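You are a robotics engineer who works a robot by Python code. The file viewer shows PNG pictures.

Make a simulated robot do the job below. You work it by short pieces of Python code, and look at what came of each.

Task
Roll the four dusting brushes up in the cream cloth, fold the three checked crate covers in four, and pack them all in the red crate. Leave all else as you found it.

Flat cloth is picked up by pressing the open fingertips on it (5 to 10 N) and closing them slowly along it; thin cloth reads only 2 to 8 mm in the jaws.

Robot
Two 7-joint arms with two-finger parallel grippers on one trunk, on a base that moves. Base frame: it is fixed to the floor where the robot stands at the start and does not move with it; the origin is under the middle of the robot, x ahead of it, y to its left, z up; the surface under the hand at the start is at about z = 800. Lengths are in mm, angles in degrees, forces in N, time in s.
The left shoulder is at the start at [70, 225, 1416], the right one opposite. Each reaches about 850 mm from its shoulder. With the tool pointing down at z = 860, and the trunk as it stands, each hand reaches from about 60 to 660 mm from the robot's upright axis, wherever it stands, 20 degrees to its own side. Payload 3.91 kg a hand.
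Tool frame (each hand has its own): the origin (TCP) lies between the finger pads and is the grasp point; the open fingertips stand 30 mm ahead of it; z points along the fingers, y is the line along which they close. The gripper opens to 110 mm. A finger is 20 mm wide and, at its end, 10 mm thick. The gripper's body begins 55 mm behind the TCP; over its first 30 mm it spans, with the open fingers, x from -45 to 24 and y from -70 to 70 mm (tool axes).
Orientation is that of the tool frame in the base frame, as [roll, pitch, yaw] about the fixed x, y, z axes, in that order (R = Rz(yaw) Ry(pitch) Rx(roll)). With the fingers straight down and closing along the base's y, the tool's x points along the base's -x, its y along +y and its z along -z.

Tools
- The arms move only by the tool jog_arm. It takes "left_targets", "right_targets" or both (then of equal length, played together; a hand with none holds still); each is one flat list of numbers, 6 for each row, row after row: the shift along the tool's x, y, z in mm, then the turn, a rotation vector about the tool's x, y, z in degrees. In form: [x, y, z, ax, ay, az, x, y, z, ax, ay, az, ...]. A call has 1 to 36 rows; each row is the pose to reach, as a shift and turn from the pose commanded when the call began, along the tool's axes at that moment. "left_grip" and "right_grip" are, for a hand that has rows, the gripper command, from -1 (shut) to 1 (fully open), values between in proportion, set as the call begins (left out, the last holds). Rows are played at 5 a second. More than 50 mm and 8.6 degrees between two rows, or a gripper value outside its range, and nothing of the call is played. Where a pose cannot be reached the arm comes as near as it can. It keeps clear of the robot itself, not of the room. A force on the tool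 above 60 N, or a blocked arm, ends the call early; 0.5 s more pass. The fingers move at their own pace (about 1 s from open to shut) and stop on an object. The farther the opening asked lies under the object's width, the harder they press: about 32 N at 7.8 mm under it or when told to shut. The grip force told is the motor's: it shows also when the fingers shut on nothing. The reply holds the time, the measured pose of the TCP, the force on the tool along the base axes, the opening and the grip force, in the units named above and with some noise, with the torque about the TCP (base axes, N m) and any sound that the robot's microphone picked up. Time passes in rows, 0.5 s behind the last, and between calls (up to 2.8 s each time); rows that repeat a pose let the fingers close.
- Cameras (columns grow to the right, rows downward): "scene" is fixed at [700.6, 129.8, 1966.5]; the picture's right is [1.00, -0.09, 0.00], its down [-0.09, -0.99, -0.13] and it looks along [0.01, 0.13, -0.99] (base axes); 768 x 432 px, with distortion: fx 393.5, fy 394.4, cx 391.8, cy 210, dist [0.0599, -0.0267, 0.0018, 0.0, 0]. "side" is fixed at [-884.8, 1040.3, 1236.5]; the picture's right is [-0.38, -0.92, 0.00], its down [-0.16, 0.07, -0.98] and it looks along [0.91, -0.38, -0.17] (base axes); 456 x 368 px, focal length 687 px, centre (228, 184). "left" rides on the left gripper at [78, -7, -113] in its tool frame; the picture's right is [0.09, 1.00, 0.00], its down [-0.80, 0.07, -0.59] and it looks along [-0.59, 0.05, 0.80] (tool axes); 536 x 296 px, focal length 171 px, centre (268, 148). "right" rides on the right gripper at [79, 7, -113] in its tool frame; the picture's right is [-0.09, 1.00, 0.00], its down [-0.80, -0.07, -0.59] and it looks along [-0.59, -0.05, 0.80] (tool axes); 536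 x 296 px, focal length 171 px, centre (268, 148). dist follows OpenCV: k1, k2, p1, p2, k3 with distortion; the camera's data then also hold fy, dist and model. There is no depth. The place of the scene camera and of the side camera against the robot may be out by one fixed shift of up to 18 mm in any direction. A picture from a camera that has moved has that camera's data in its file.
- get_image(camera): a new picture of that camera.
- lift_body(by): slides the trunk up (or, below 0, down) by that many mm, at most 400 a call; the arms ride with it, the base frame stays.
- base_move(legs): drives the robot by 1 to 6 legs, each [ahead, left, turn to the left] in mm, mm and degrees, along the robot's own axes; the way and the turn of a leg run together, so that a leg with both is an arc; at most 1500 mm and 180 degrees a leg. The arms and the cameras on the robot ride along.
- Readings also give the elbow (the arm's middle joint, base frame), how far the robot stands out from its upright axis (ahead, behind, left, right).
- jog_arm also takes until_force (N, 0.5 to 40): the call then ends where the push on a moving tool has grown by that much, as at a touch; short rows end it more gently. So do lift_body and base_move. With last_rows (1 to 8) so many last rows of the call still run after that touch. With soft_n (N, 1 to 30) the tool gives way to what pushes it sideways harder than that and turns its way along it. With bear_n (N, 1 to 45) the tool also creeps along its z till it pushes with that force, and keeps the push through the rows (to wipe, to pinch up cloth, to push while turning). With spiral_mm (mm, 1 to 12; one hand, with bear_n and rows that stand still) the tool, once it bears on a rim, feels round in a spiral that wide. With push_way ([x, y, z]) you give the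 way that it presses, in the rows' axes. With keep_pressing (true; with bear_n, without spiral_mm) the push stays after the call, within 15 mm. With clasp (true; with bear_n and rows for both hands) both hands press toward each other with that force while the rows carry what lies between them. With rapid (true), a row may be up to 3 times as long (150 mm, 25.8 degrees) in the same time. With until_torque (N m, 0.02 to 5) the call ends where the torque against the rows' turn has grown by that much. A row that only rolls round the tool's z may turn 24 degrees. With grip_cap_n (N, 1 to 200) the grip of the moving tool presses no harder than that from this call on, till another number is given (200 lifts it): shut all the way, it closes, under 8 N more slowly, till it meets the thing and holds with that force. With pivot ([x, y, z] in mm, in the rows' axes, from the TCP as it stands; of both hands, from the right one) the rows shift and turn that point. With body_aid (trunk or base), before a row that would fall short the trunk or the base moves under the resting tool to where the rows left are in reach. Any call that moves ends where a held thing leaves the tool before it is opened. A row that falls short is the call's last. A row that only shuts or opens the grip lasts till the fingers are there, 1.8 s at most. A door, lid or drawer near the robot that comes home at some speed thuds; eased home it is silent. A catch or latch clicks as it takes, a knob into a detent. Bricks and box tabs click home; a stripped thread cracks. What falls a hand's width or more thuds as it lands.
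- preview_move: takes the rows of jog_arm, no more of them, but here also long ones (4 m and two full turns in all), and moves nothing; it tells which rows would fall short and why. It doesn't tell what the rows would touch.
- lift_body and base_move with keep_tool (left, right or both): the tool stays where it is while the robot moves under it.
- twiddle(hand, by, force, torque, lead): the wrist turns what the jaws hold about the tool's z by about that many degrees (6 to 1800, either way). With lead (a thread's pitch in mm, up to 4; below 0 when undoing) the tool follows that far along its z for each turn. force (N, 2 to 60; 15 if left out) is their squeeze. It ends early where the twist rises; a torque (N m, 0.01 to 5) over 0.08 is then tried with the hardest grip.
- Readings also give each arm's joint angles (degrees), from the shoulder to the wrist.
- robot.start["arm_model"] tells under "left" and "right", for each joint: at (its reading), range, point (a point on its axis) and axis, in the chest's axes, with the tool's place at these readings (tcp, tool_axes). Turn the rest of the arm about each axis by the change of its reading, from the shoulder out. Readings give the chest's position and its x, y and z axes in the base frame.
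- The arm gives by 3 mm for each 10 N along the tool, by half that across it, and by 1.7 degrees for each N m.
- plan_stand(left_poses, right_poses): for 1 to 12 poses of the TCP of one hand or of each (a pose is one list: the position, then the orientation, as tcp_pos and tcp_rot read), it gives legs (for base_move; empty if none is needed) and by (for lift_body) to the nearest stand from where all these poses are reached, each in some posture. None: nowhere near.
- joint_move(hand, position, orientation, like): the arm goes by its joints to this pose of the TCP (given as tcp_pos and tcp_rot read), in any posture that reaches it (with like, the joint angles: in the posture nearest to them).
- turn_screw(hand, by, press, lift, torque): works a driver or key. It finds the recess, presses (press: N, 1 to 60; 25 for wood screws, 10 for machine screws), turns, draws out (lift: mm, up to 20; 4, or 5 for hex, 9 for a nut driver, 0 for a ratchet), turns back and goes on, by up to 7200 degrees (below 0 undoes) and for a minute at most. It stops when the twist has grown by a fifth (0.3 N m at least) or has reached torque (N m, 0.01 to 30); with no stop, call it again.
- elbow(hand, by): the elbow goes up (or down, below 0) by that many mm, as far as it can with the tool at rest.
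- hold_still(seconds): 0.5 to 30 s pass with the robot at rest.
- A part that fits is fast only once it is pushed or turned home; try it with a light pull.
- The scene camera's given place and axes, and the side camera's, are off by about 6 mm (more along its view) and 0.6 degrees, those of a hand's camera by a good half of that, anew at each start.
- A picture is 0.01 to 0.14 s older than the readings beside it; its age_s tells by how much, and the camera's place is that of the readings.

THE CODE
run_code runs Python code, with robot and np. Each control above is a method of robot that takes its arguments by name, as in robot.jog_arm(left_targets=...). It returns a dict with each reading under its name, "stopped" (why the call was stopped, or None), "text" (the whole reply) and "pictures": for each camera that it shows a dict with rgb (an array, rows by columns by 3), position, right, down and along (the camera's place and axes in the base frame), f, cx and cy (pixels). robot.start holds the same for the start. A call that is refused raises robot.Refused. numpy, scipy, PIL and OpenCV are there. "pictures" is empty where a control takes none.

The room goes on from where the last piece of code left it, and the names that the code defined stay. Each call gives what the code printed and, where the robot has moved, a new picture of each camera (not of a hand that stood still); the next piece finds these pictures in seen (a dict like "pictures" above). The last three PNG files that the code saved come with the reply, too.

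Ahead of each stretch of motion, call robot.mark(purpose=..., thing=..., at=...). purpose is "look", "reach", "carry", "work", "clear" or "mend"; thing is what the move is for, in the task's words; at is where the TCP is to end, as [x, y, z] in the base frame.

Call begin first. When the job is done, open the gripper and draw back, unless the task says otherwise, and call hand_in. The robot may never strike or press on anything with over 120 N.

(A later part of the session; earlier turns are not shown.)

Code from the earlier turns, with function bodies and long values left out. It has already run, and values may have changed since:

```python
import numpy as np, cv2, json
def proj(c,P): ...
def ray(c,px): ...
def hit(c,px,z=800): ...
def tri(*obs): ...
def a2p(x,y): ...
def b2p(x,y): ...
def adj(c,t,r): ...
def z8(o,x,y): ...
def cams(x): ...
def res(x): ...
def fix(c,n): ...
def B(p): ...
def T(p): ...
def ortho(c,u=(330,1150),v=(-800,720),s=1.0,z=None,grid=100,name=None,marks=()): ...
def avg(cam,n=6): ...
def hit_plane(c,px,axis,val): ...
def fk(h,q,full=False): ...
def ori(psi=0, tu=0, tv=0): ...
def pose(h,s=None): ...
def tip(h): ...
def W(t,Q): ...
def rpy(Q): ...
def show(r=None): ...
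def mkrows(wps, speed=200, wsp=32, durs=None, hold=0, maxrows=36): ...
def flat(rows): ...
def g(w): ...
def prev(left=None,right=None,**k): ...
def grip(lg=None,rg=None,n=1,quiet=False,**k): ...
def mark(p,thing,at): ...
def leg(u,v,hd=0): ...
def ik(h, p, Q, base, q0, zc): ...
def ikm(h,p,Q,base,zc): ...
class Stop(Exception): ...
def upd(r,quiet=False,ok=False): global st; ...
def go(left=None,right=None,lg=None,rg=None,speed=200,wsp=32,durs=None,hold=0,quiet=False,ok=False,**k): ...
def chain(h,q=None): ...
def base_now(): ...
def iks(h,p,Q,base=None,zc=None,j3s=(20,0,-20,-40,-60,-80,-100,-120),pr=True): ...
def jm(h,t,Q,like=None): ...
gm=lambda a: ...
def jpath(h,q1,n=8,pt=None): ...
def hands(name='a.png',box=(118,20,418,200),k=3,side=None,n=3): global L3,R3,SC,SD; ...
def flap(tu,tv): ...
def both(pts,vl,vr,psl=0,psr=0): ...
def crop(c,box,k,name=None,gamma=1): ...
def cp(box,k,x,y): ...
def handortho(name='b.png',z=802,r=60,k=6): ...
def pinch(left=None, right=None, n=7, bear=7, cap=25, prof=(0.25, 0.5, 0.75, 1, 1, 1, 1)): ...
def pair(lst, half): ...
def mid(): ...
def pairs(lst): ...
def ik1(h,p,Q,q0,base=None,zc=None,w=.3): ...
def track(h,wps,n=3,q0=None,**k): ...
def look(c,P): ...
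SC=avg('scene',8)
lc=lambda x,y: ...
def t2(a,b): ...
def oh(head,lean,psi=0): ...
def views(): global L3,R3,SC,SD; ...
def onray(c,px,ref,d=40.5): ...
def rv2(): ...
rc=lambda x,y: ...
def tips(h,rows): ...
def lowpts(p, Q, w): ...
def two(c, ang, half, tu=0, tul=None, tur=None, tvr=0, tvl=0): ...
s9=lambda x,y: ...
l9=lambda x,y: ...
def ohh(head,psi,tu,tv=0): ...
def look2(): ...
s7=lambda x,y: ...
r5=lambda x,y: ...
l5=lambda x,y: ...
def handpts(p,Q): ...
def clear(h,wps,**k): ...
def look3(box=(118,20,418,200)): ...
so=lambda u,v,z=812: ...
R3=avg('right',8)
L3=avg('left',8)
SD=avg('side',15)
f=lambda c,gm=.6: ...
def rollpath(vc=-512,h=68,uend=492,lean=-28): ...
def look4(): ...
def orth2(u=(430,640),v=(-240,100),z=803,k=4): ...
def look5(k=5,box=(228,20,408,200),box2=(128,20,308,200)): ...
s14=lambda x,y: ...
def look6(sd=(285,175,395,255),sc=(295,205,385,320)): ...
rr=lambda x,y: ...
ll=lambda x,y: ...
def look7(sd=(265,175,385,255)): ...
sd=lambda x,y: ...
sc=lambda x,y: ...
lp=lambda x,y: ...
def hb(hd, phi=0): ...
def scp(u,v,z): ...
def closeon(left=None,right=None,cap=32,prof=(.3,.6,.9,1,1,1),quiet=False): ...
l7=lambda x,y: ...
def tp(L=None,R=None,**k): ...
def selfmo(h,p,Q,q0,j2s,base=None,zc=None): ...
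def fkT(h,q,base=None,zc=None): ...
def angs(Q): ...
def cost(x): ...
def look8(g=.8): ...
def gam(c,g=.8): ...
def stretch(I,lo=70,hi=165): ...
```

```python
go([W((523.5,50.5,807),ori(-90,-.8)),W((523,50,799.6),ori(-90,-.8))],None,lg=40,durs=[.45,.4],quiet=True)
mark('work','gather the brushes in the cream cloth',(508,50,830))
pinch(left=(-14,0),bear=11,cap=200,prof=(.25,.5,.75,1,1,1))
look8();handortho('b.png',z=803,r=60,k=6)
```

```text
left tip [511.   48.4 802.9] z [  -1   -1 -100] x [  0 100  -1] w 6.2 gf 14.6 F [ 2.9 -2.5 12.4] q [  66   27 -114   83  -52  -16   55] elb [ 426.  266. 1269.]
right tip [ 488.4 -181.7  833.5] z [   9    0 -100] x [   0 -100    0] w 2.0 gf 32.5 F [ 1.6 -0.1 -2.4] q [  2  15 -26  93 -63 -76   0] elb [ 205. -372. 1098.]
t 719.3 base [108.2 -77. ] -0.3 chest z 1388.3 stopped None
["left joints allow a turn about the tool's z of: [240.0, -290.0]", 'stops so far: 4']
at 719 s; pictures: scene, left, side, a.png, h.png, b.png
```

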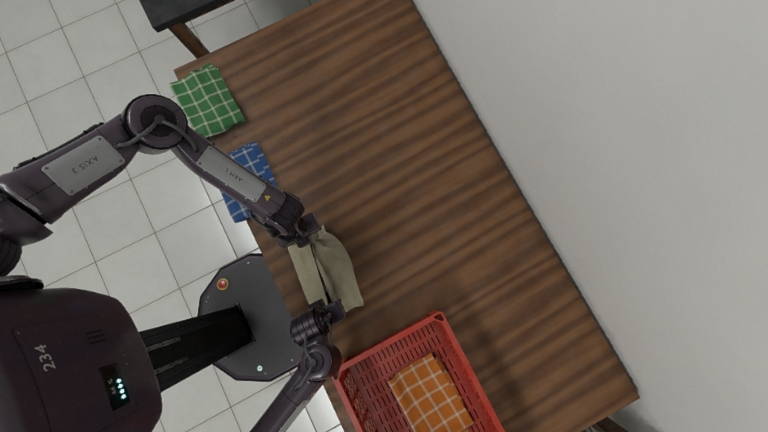

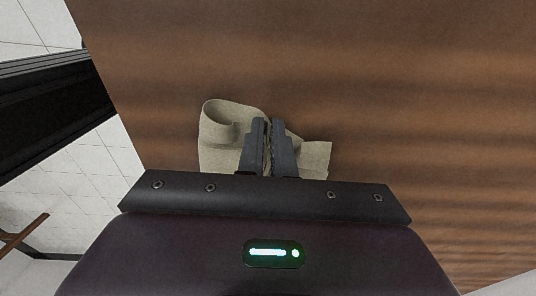

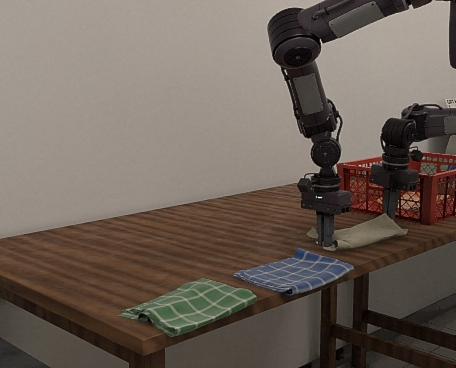

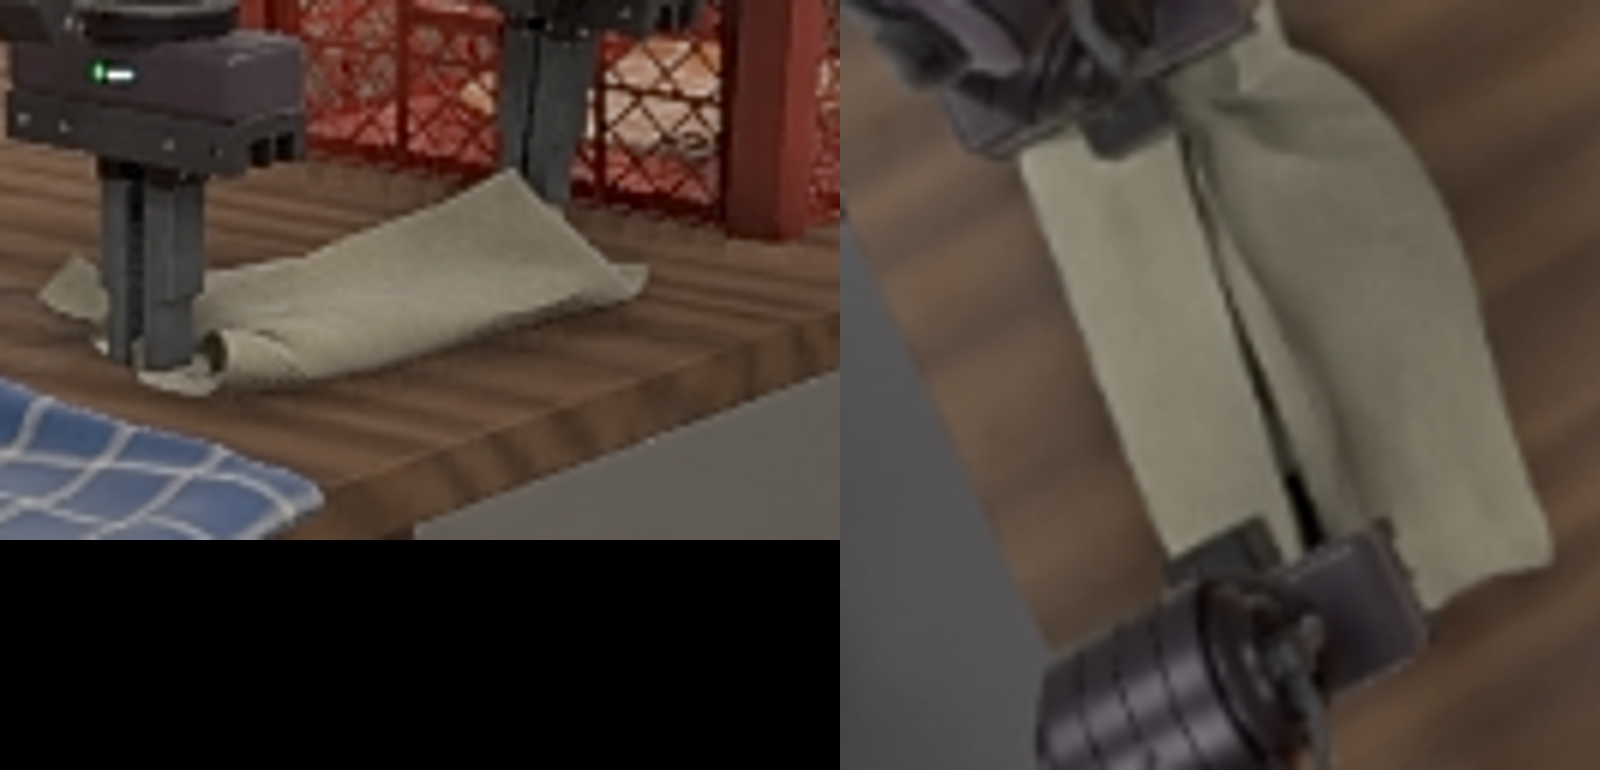

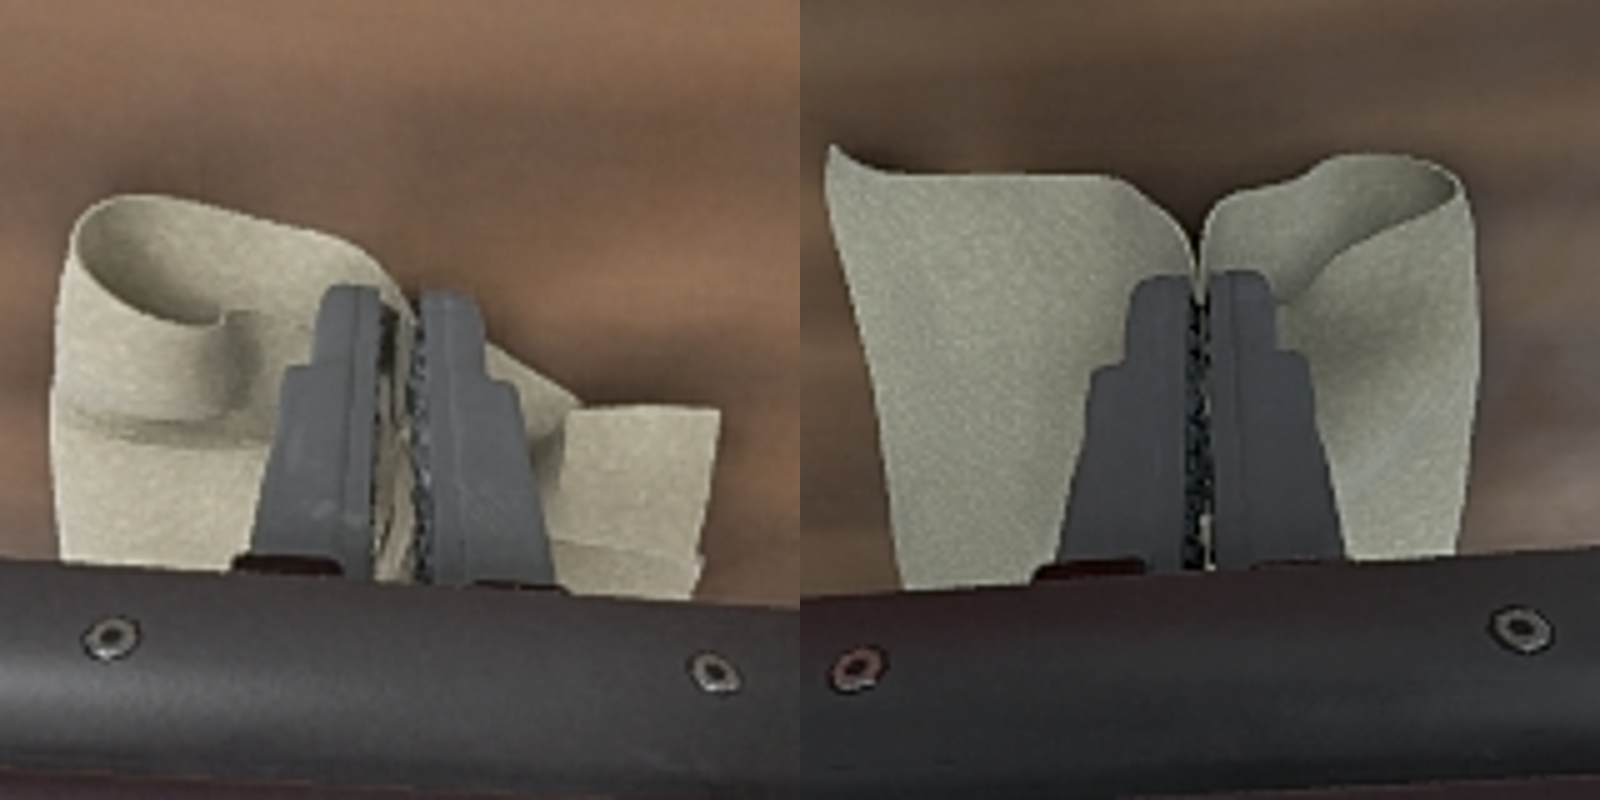

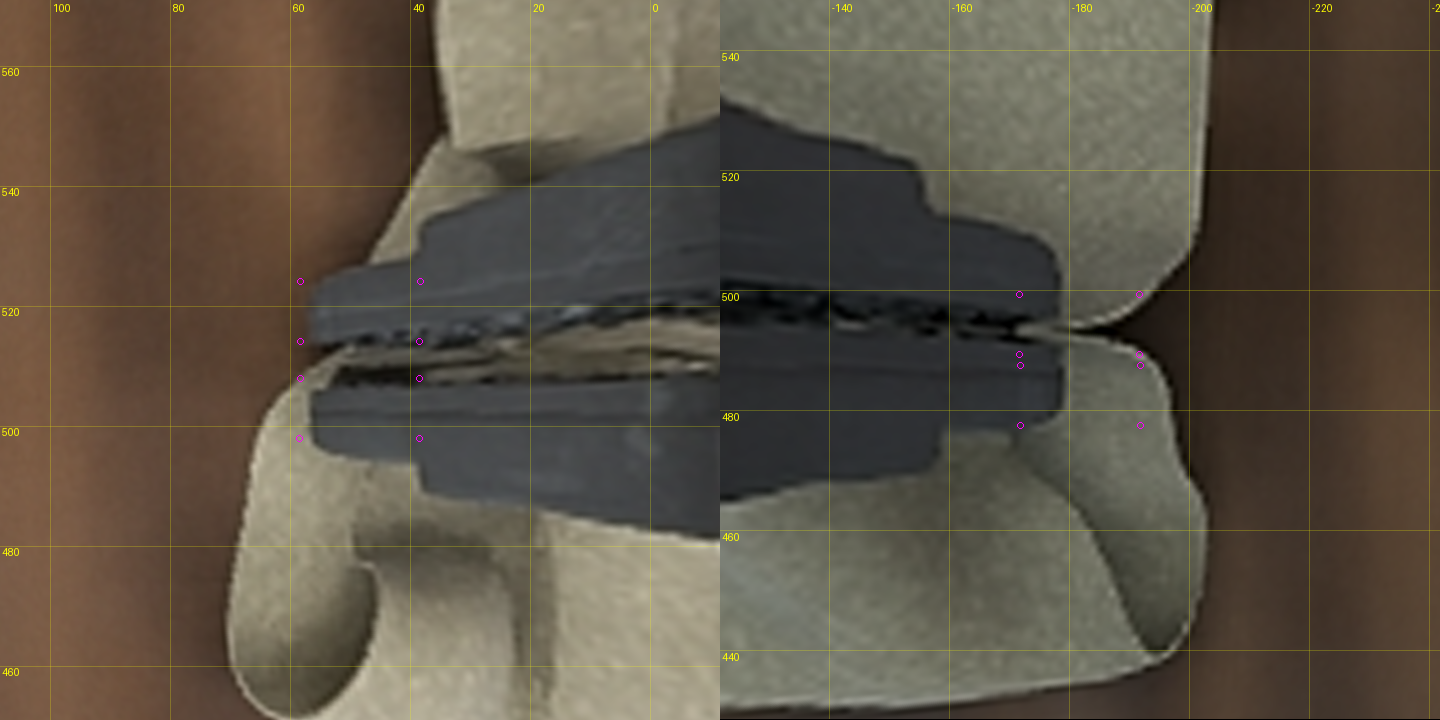

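```python
go([W((510.5,48.4,809),ori(-90,-1)),W((506,48,824),ori(-90,0)),W((503,48,837),ori(-90,2))],None,durs=[.5,.4,.45])
look8();crop(SD,(300,195,420,265),10,'c.png',.7)
```

```text
left tip [501.7  49.7 832.5] z [   3    0 -100] x [  0 100   0] w 2.2 gf 31.9 F [ 2.8 -0.9 -3.6] q [  68   30 -114   92  -55  -21   59] elb [ 423.  284. 1283.]
right tip [ 488.7 -181.3  833.6] z [   9    0 -100] x [   0 -100    0] w 2.0 gf 31.9 F [ 1.4 -0.2 -2.2] q [  2  15 -26  93 -63 -76   0] elb [ 204. -372. 1098.]
t 721.0 base [108.1 -77. ] -0.3 chest z 1388.2 stopped None
["left joints allow a turn about the tool's z of: [250.0, -310.0]", 'stops so far: 4']
at 721 s; pictures: scene, left, side, a.png, h.png, c.png
```

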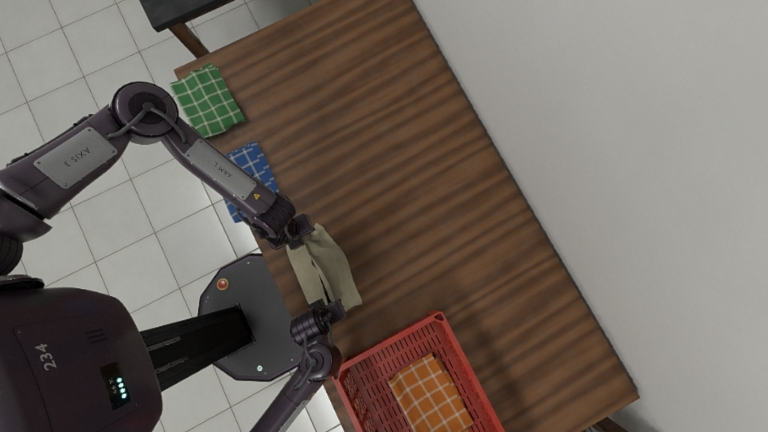

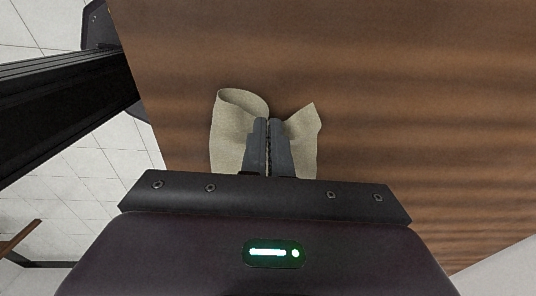

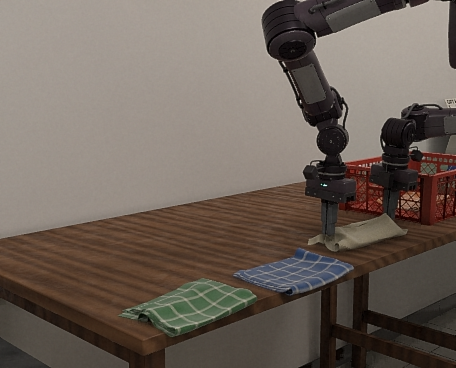

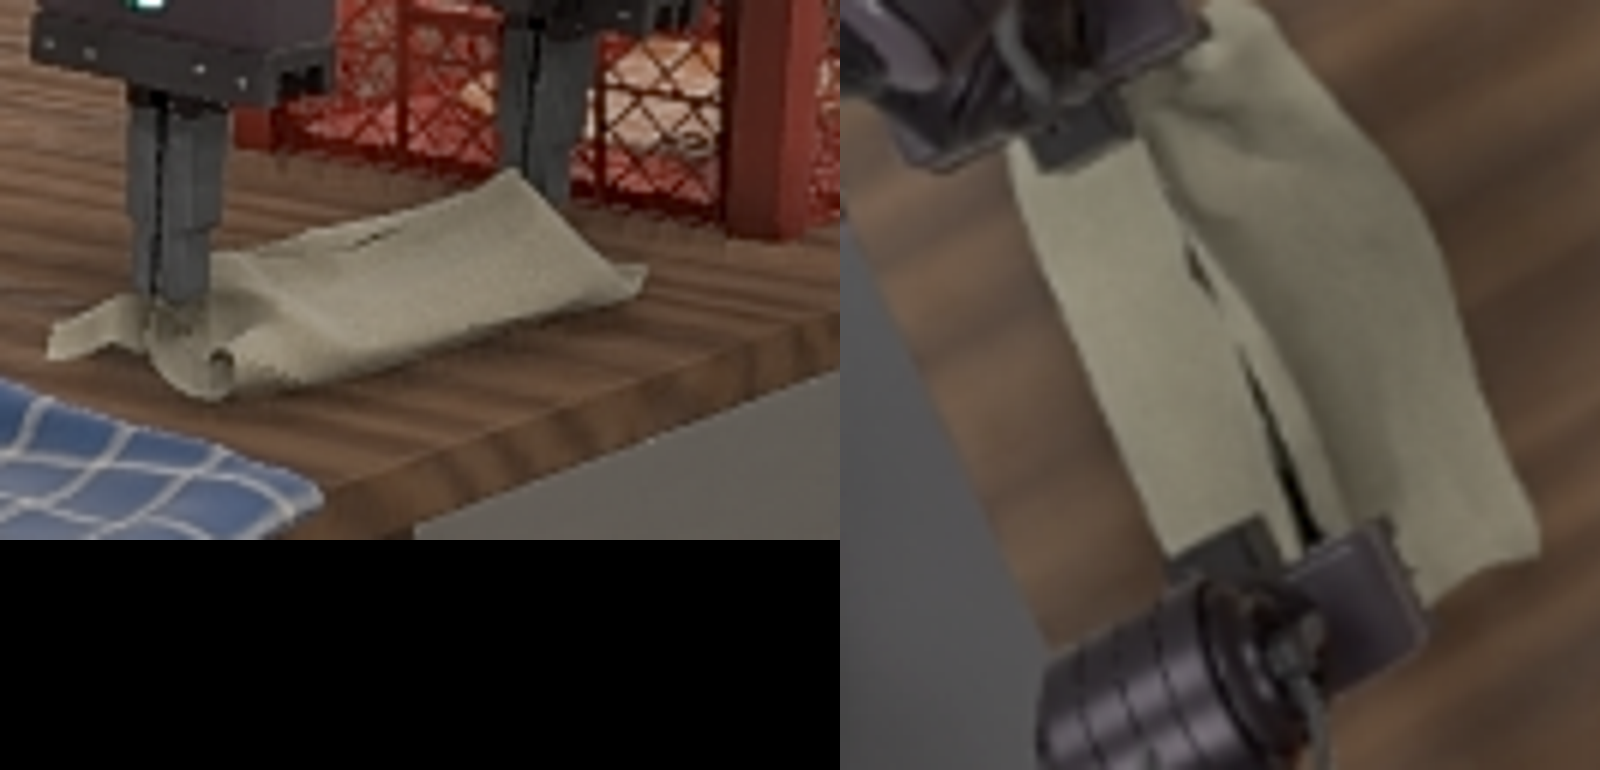

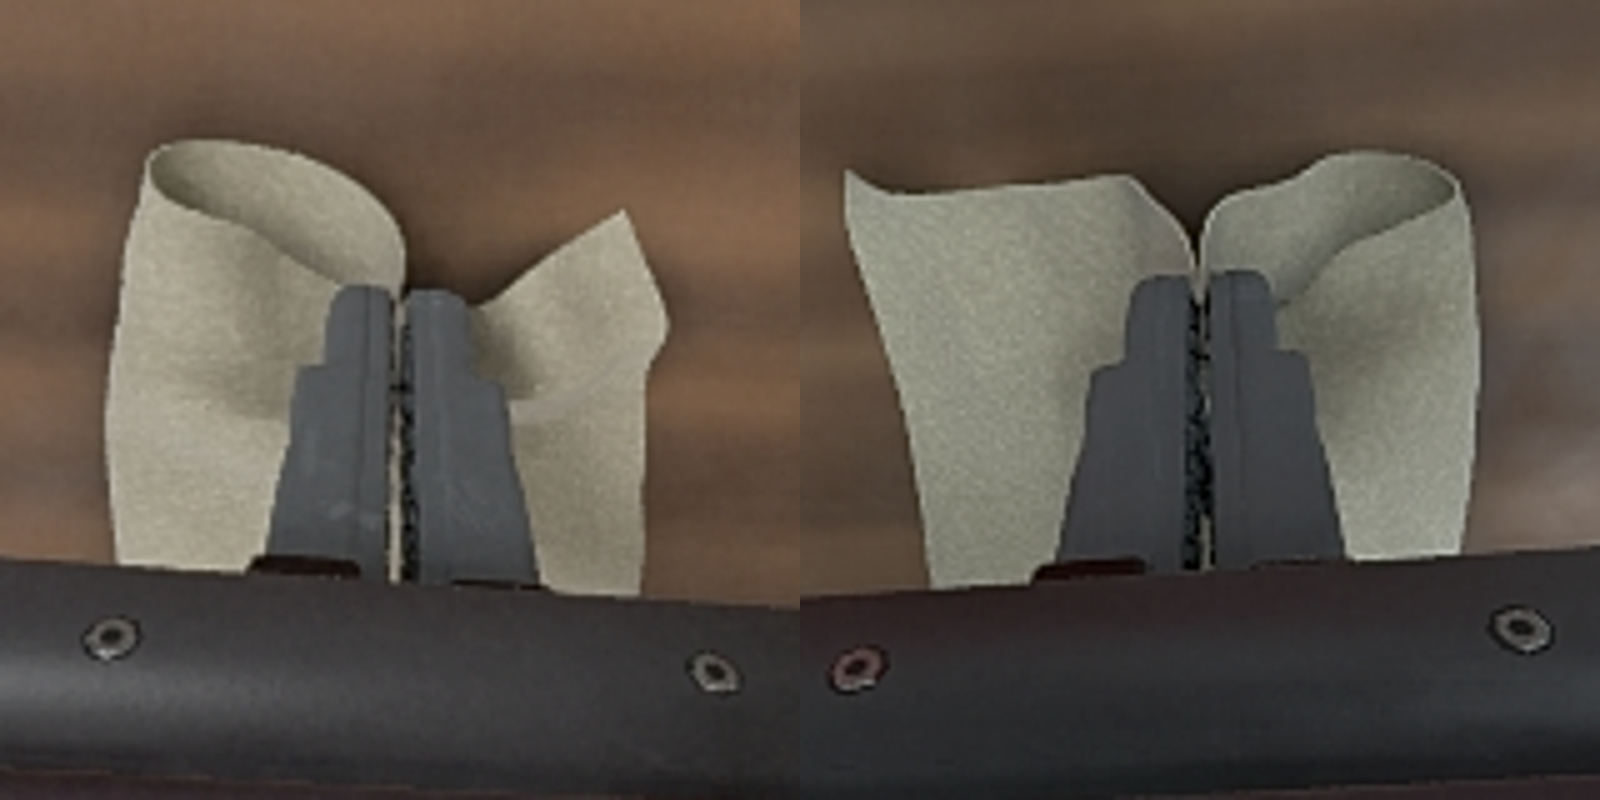

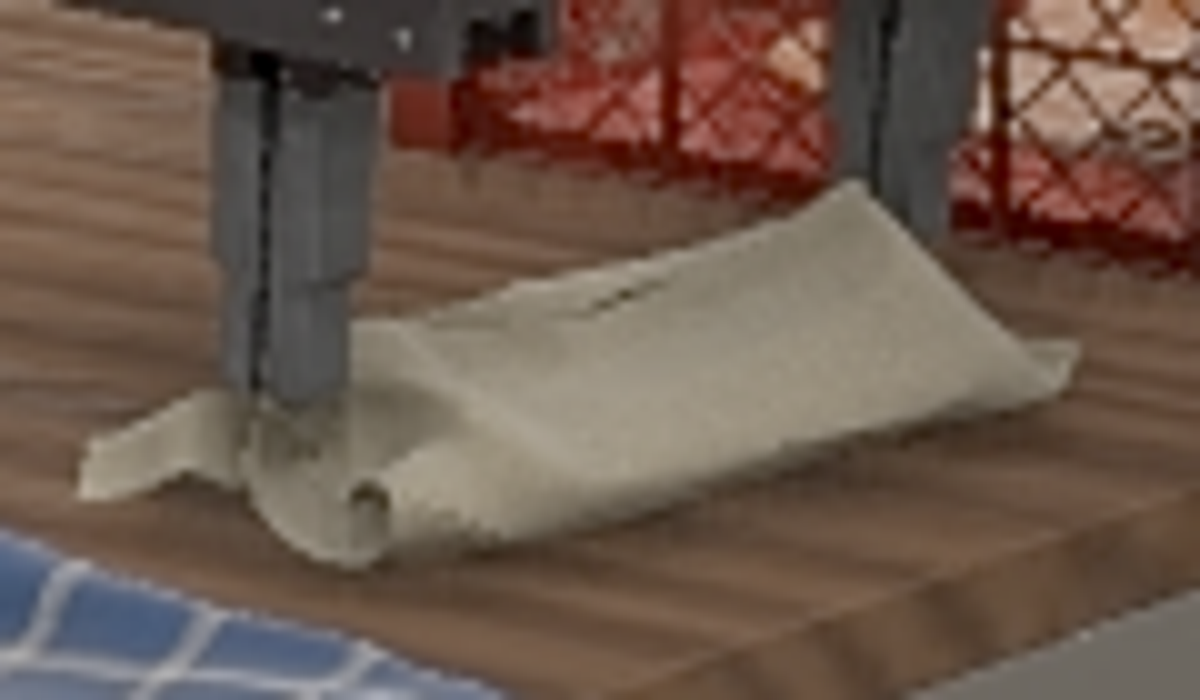

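```python
go([W((495,49,855),ori(-90,6)),W((492,48.5,878),ori(-90,10))],[W((488,-181,855),ori(90,10)),W((489,-180.5,878),ori(90,14))],durs=[.55,.7])
look8();crop(SD,(300,195,420,265),10,'c.png',.7)
```

```text
left tip [492.   48.9 878. ] z [ 18   0 -98] x [  0 100   0] w 2.2 gf 32.3 F [ 2.8 -2.  -2.1] q [  72   36 -114  106  -56  -33   66] elb [ 418.  307. 1304.]
right tip [ 489.5 -181.   878. ] z [ 24   0 -97] x [   0 -100    0] w 2.0 gf 31.8 F [ 2.   1.8 -2.4] q [  0  22 -30 107 -58 -76   2] elb [ 191. -407. 1107.]
t 722.9 base [108.2 -77. ] -0.3 chest z 1388.3 stopped None
["left joints allow a turn about the tool's z of: [250.0, -120.0]", "right joints allow a turn about the tool's z of: [270.0, -260.0]", 'stops so far: 4']
at 725 s; pictures: scene, right, left, side, a.png, h.png, c.png
```

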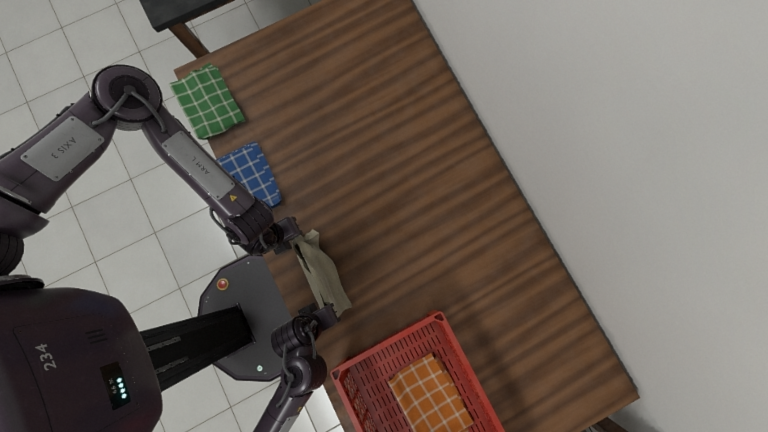

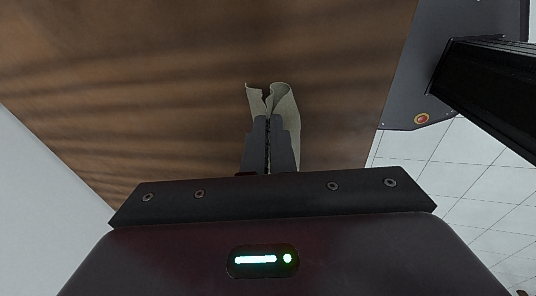

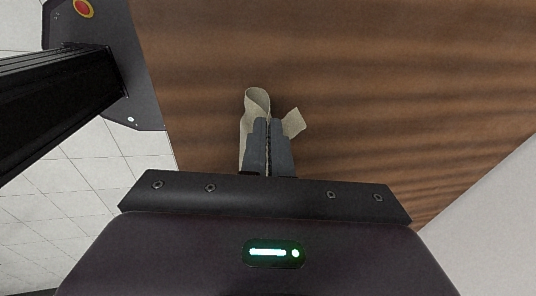

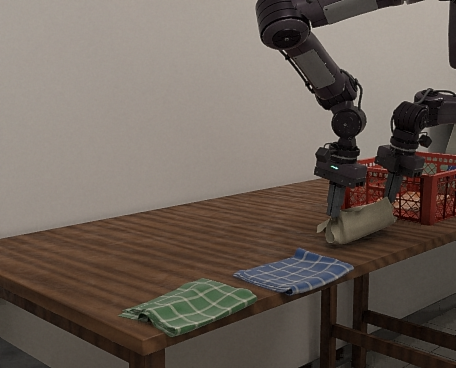

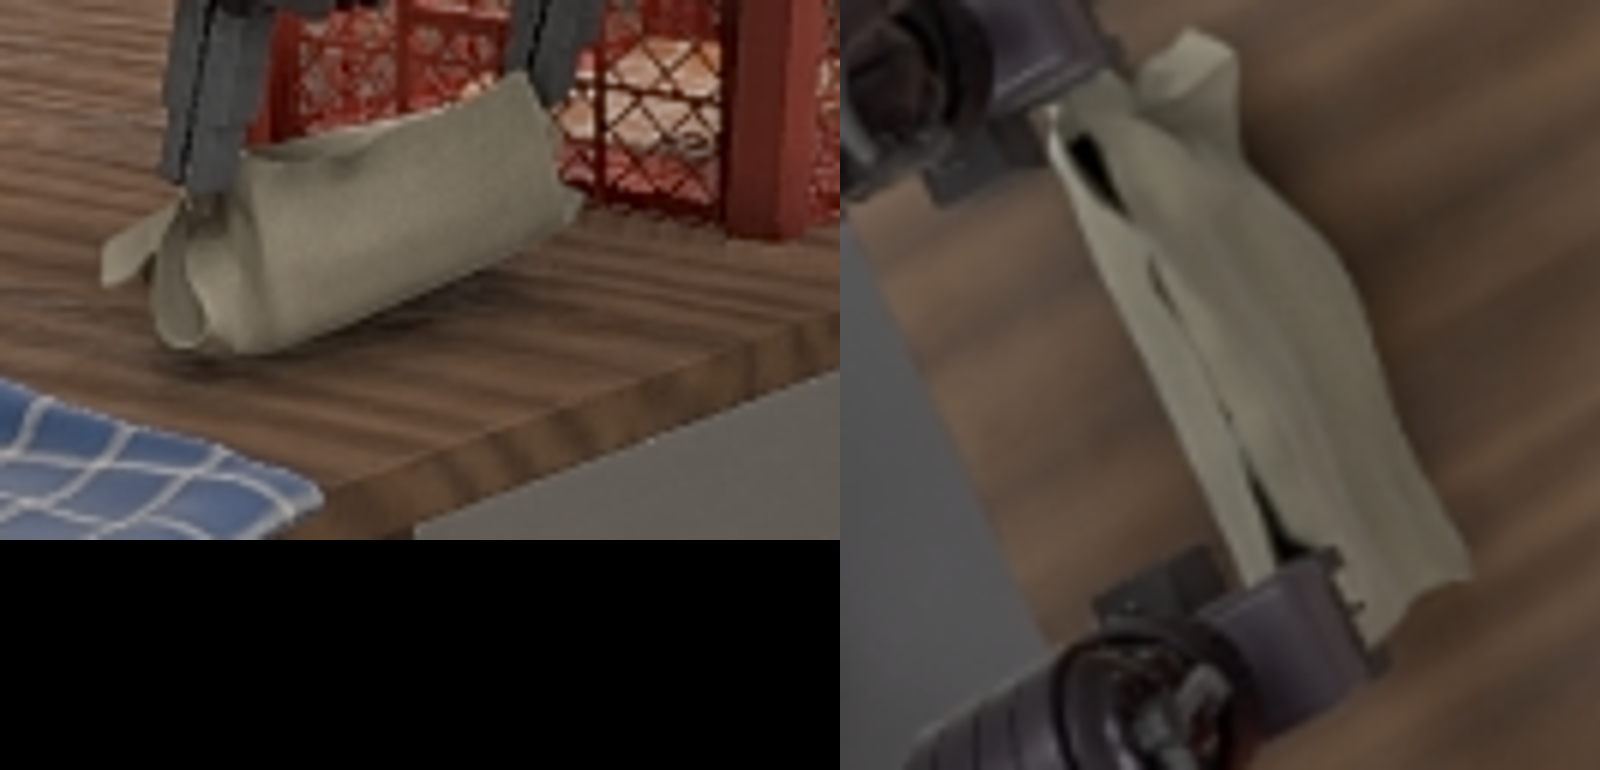

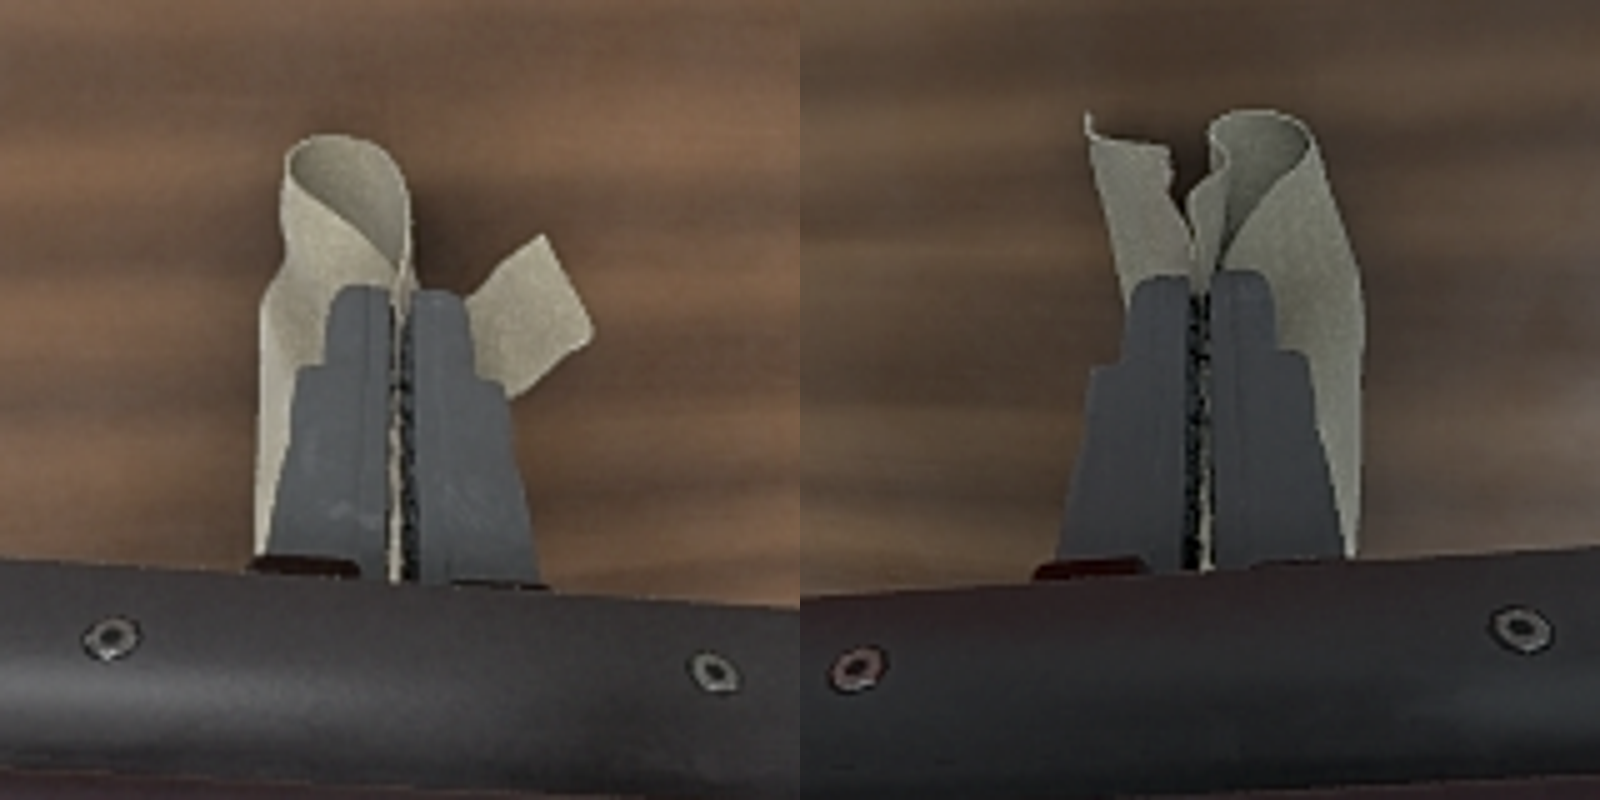

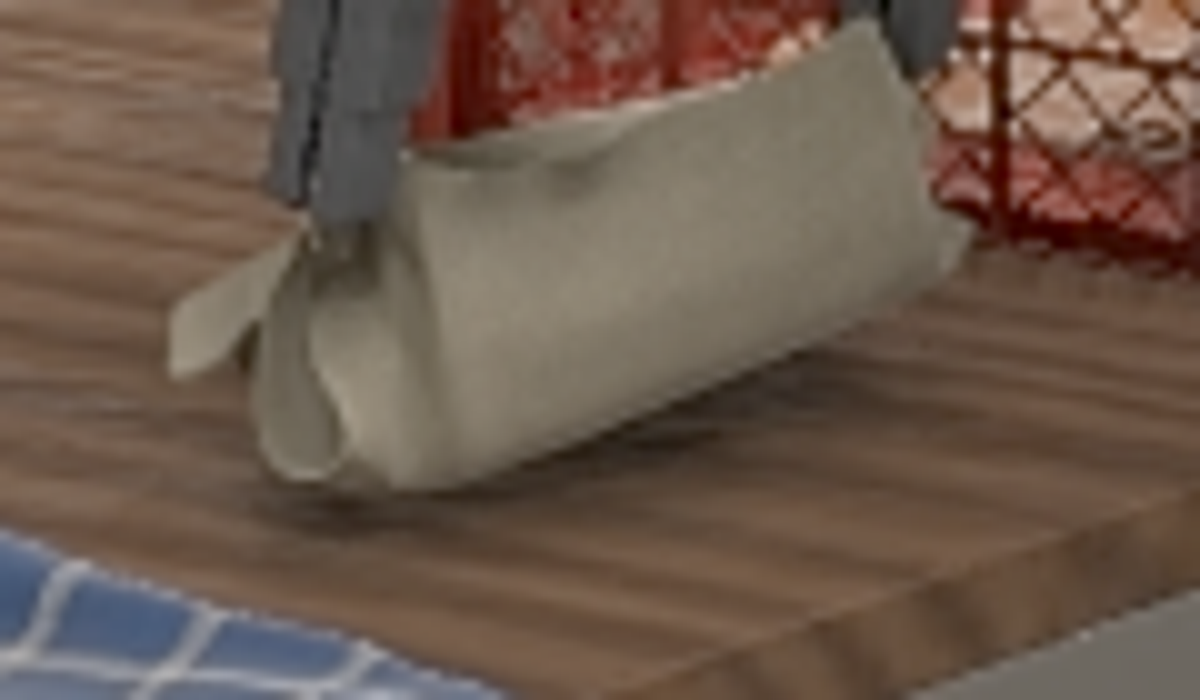

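```python
for z in (820,835,850):
    print(z,'L',T(hit(L3,(239.5,165),z)).round(),T(hit(L3,(240,125),z)).round(),'R',T(hit(R3,(300.5,165),z)).round(),T(hit(R3,(300.8,120),z)).round())
stretch(ortho(gam(SC),(420,600),(-220,100),4,z=835,grid=20),30,165).save('a.png')
# bottom silhouette from the side camera on planes u=const
for px in ((342,244),(360,237.5),(390,224.5)):
    print(px,[np.round(hit_plane(SD,px,0,u)) for u in (480,490,500)])
crop(SC,(288,228,358,320),11,'b.png',.55)
```

```text
820 L [466. -52. 820.] [468.  17. 820.] R [463. -82. 820.] [ 464. -157.  820.]
835 L [466. -39. 835.] [467.  25. 835.] R [462. -95. 835.] [ 463. -165.  835.]
850 L [465. -25. 850.] [466.  34. 850.] R [ 461. -109.  850.] [ 462. -173.  850.]
(342, 244) [array([480.,  23., 807.]), array([490.,   9., 803.]), array([500.,  -5., 798.])]
(360, 237.5) [array([480., -48., 810.]), array([490., -63., 805.]), array([500., -78., 801.])]
(390, 224.5) [array([ 480., -177.,  820.]), array([ 490., -194.,  816.]), array([ 500., -210.,  811.])]
at 725 s; pictures: a.png, b.png
```

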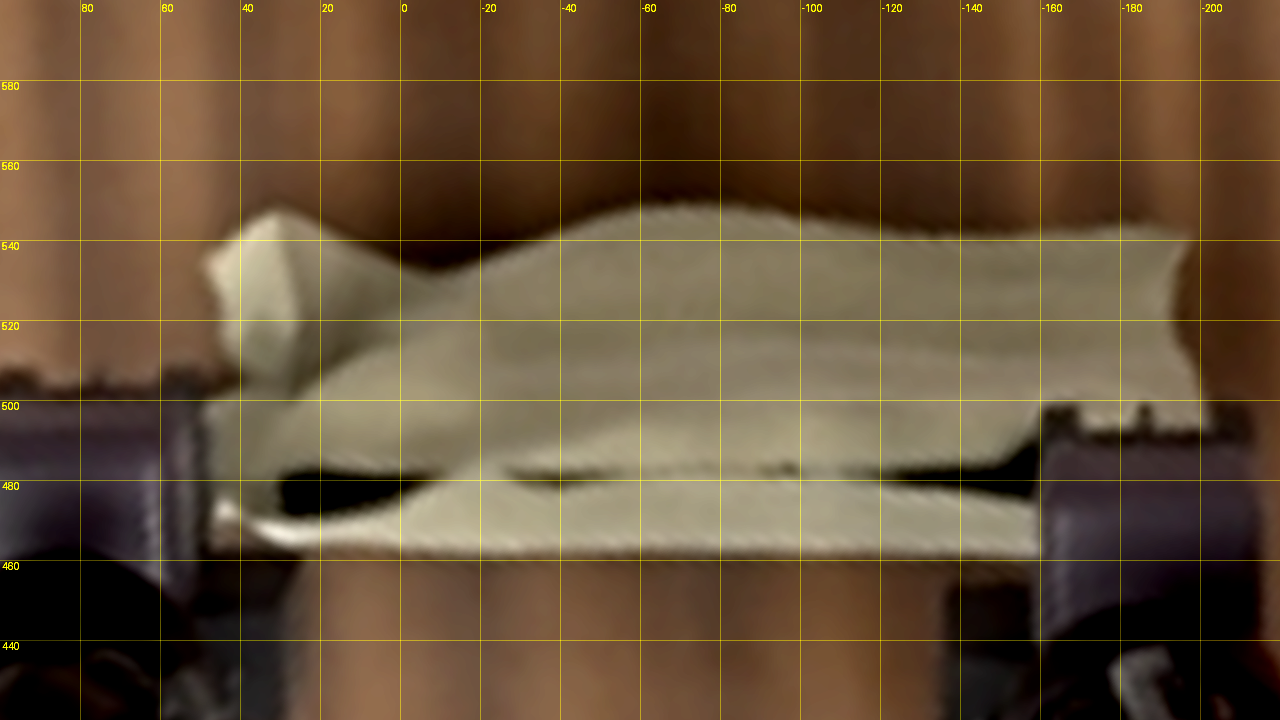

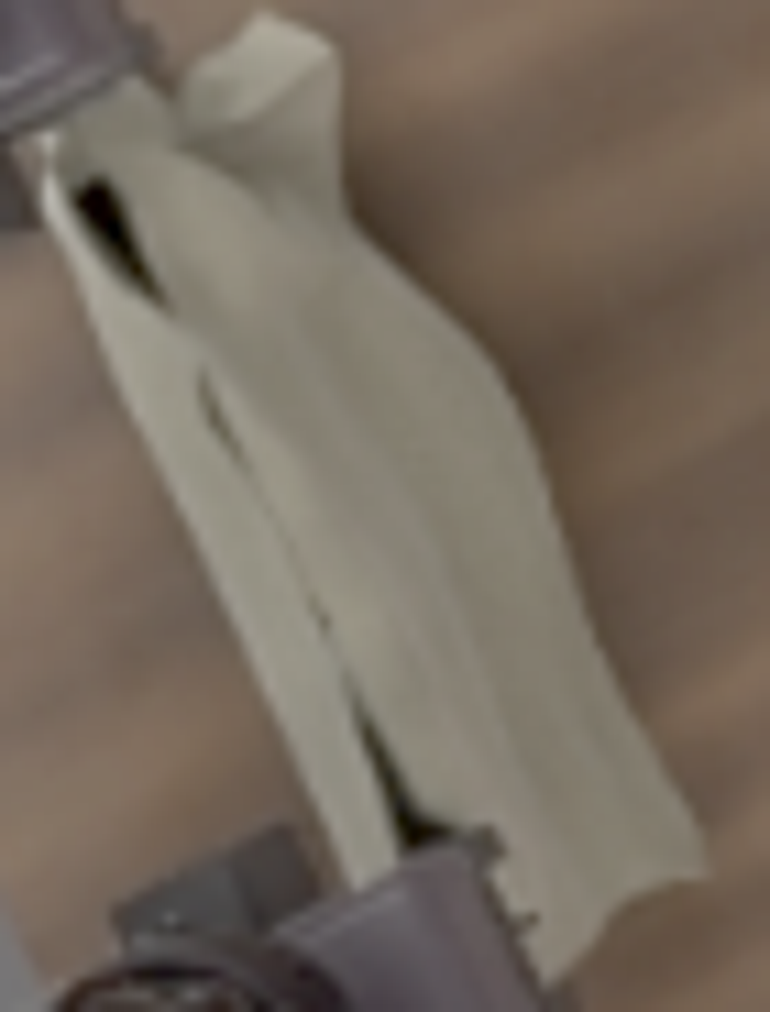

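```python
pts=[(492,868,9),(501,857,7),(513,840,3),(521,823,0),(522,814,-2)]
Lw=[W((u+1,48.5,z),ori(-90,l-2)) for u,z,l in pts];Rw=[W((u-1,-181,z),ori(90,l+3)) for u,z,l in pts]
mark('work','roll the brushes up in the cream cloth',Lw[-1][0])
go(Lw,Rw,durs=[.5,.35,.4,.4,.45])
look8();stretch(ortho(gam(SC),(420,640),(-220,100),4,z=815,grid=20),40,165).save('c.png')
```

```text
left tip [522.7  47.8 813.4] z [  -6   -1 -100] x [  0 100  -1] w 2.2 gf 31.4 F [ 1.6 -1.6  1.3] q [  67   25 -112   79  -56  -12   54] elb [ 431.  259. 1272.]
right tip [ 521.5 -181.2  813.9] z [   2    1 -100] x [   0 -100   -1] w 2.0 gf 31.8 F [0.2 0.6 1.4] q [ 10  11 -24  80 -64 -75  -4] elb [ 242. -353. 1100.]
t 727.1 base [108.1 -77. ] -0.3 chest z 1388.4 stopped None
["left joints allow a turn about the tool's z of: [240.0, -300.0]", "right joints allow a turn about the tool's z of: [250.0, -250.0]", 'stops so far: 4']
at 728 s; pictures: scene, right, left, side, a.png, h.png, c.png
```

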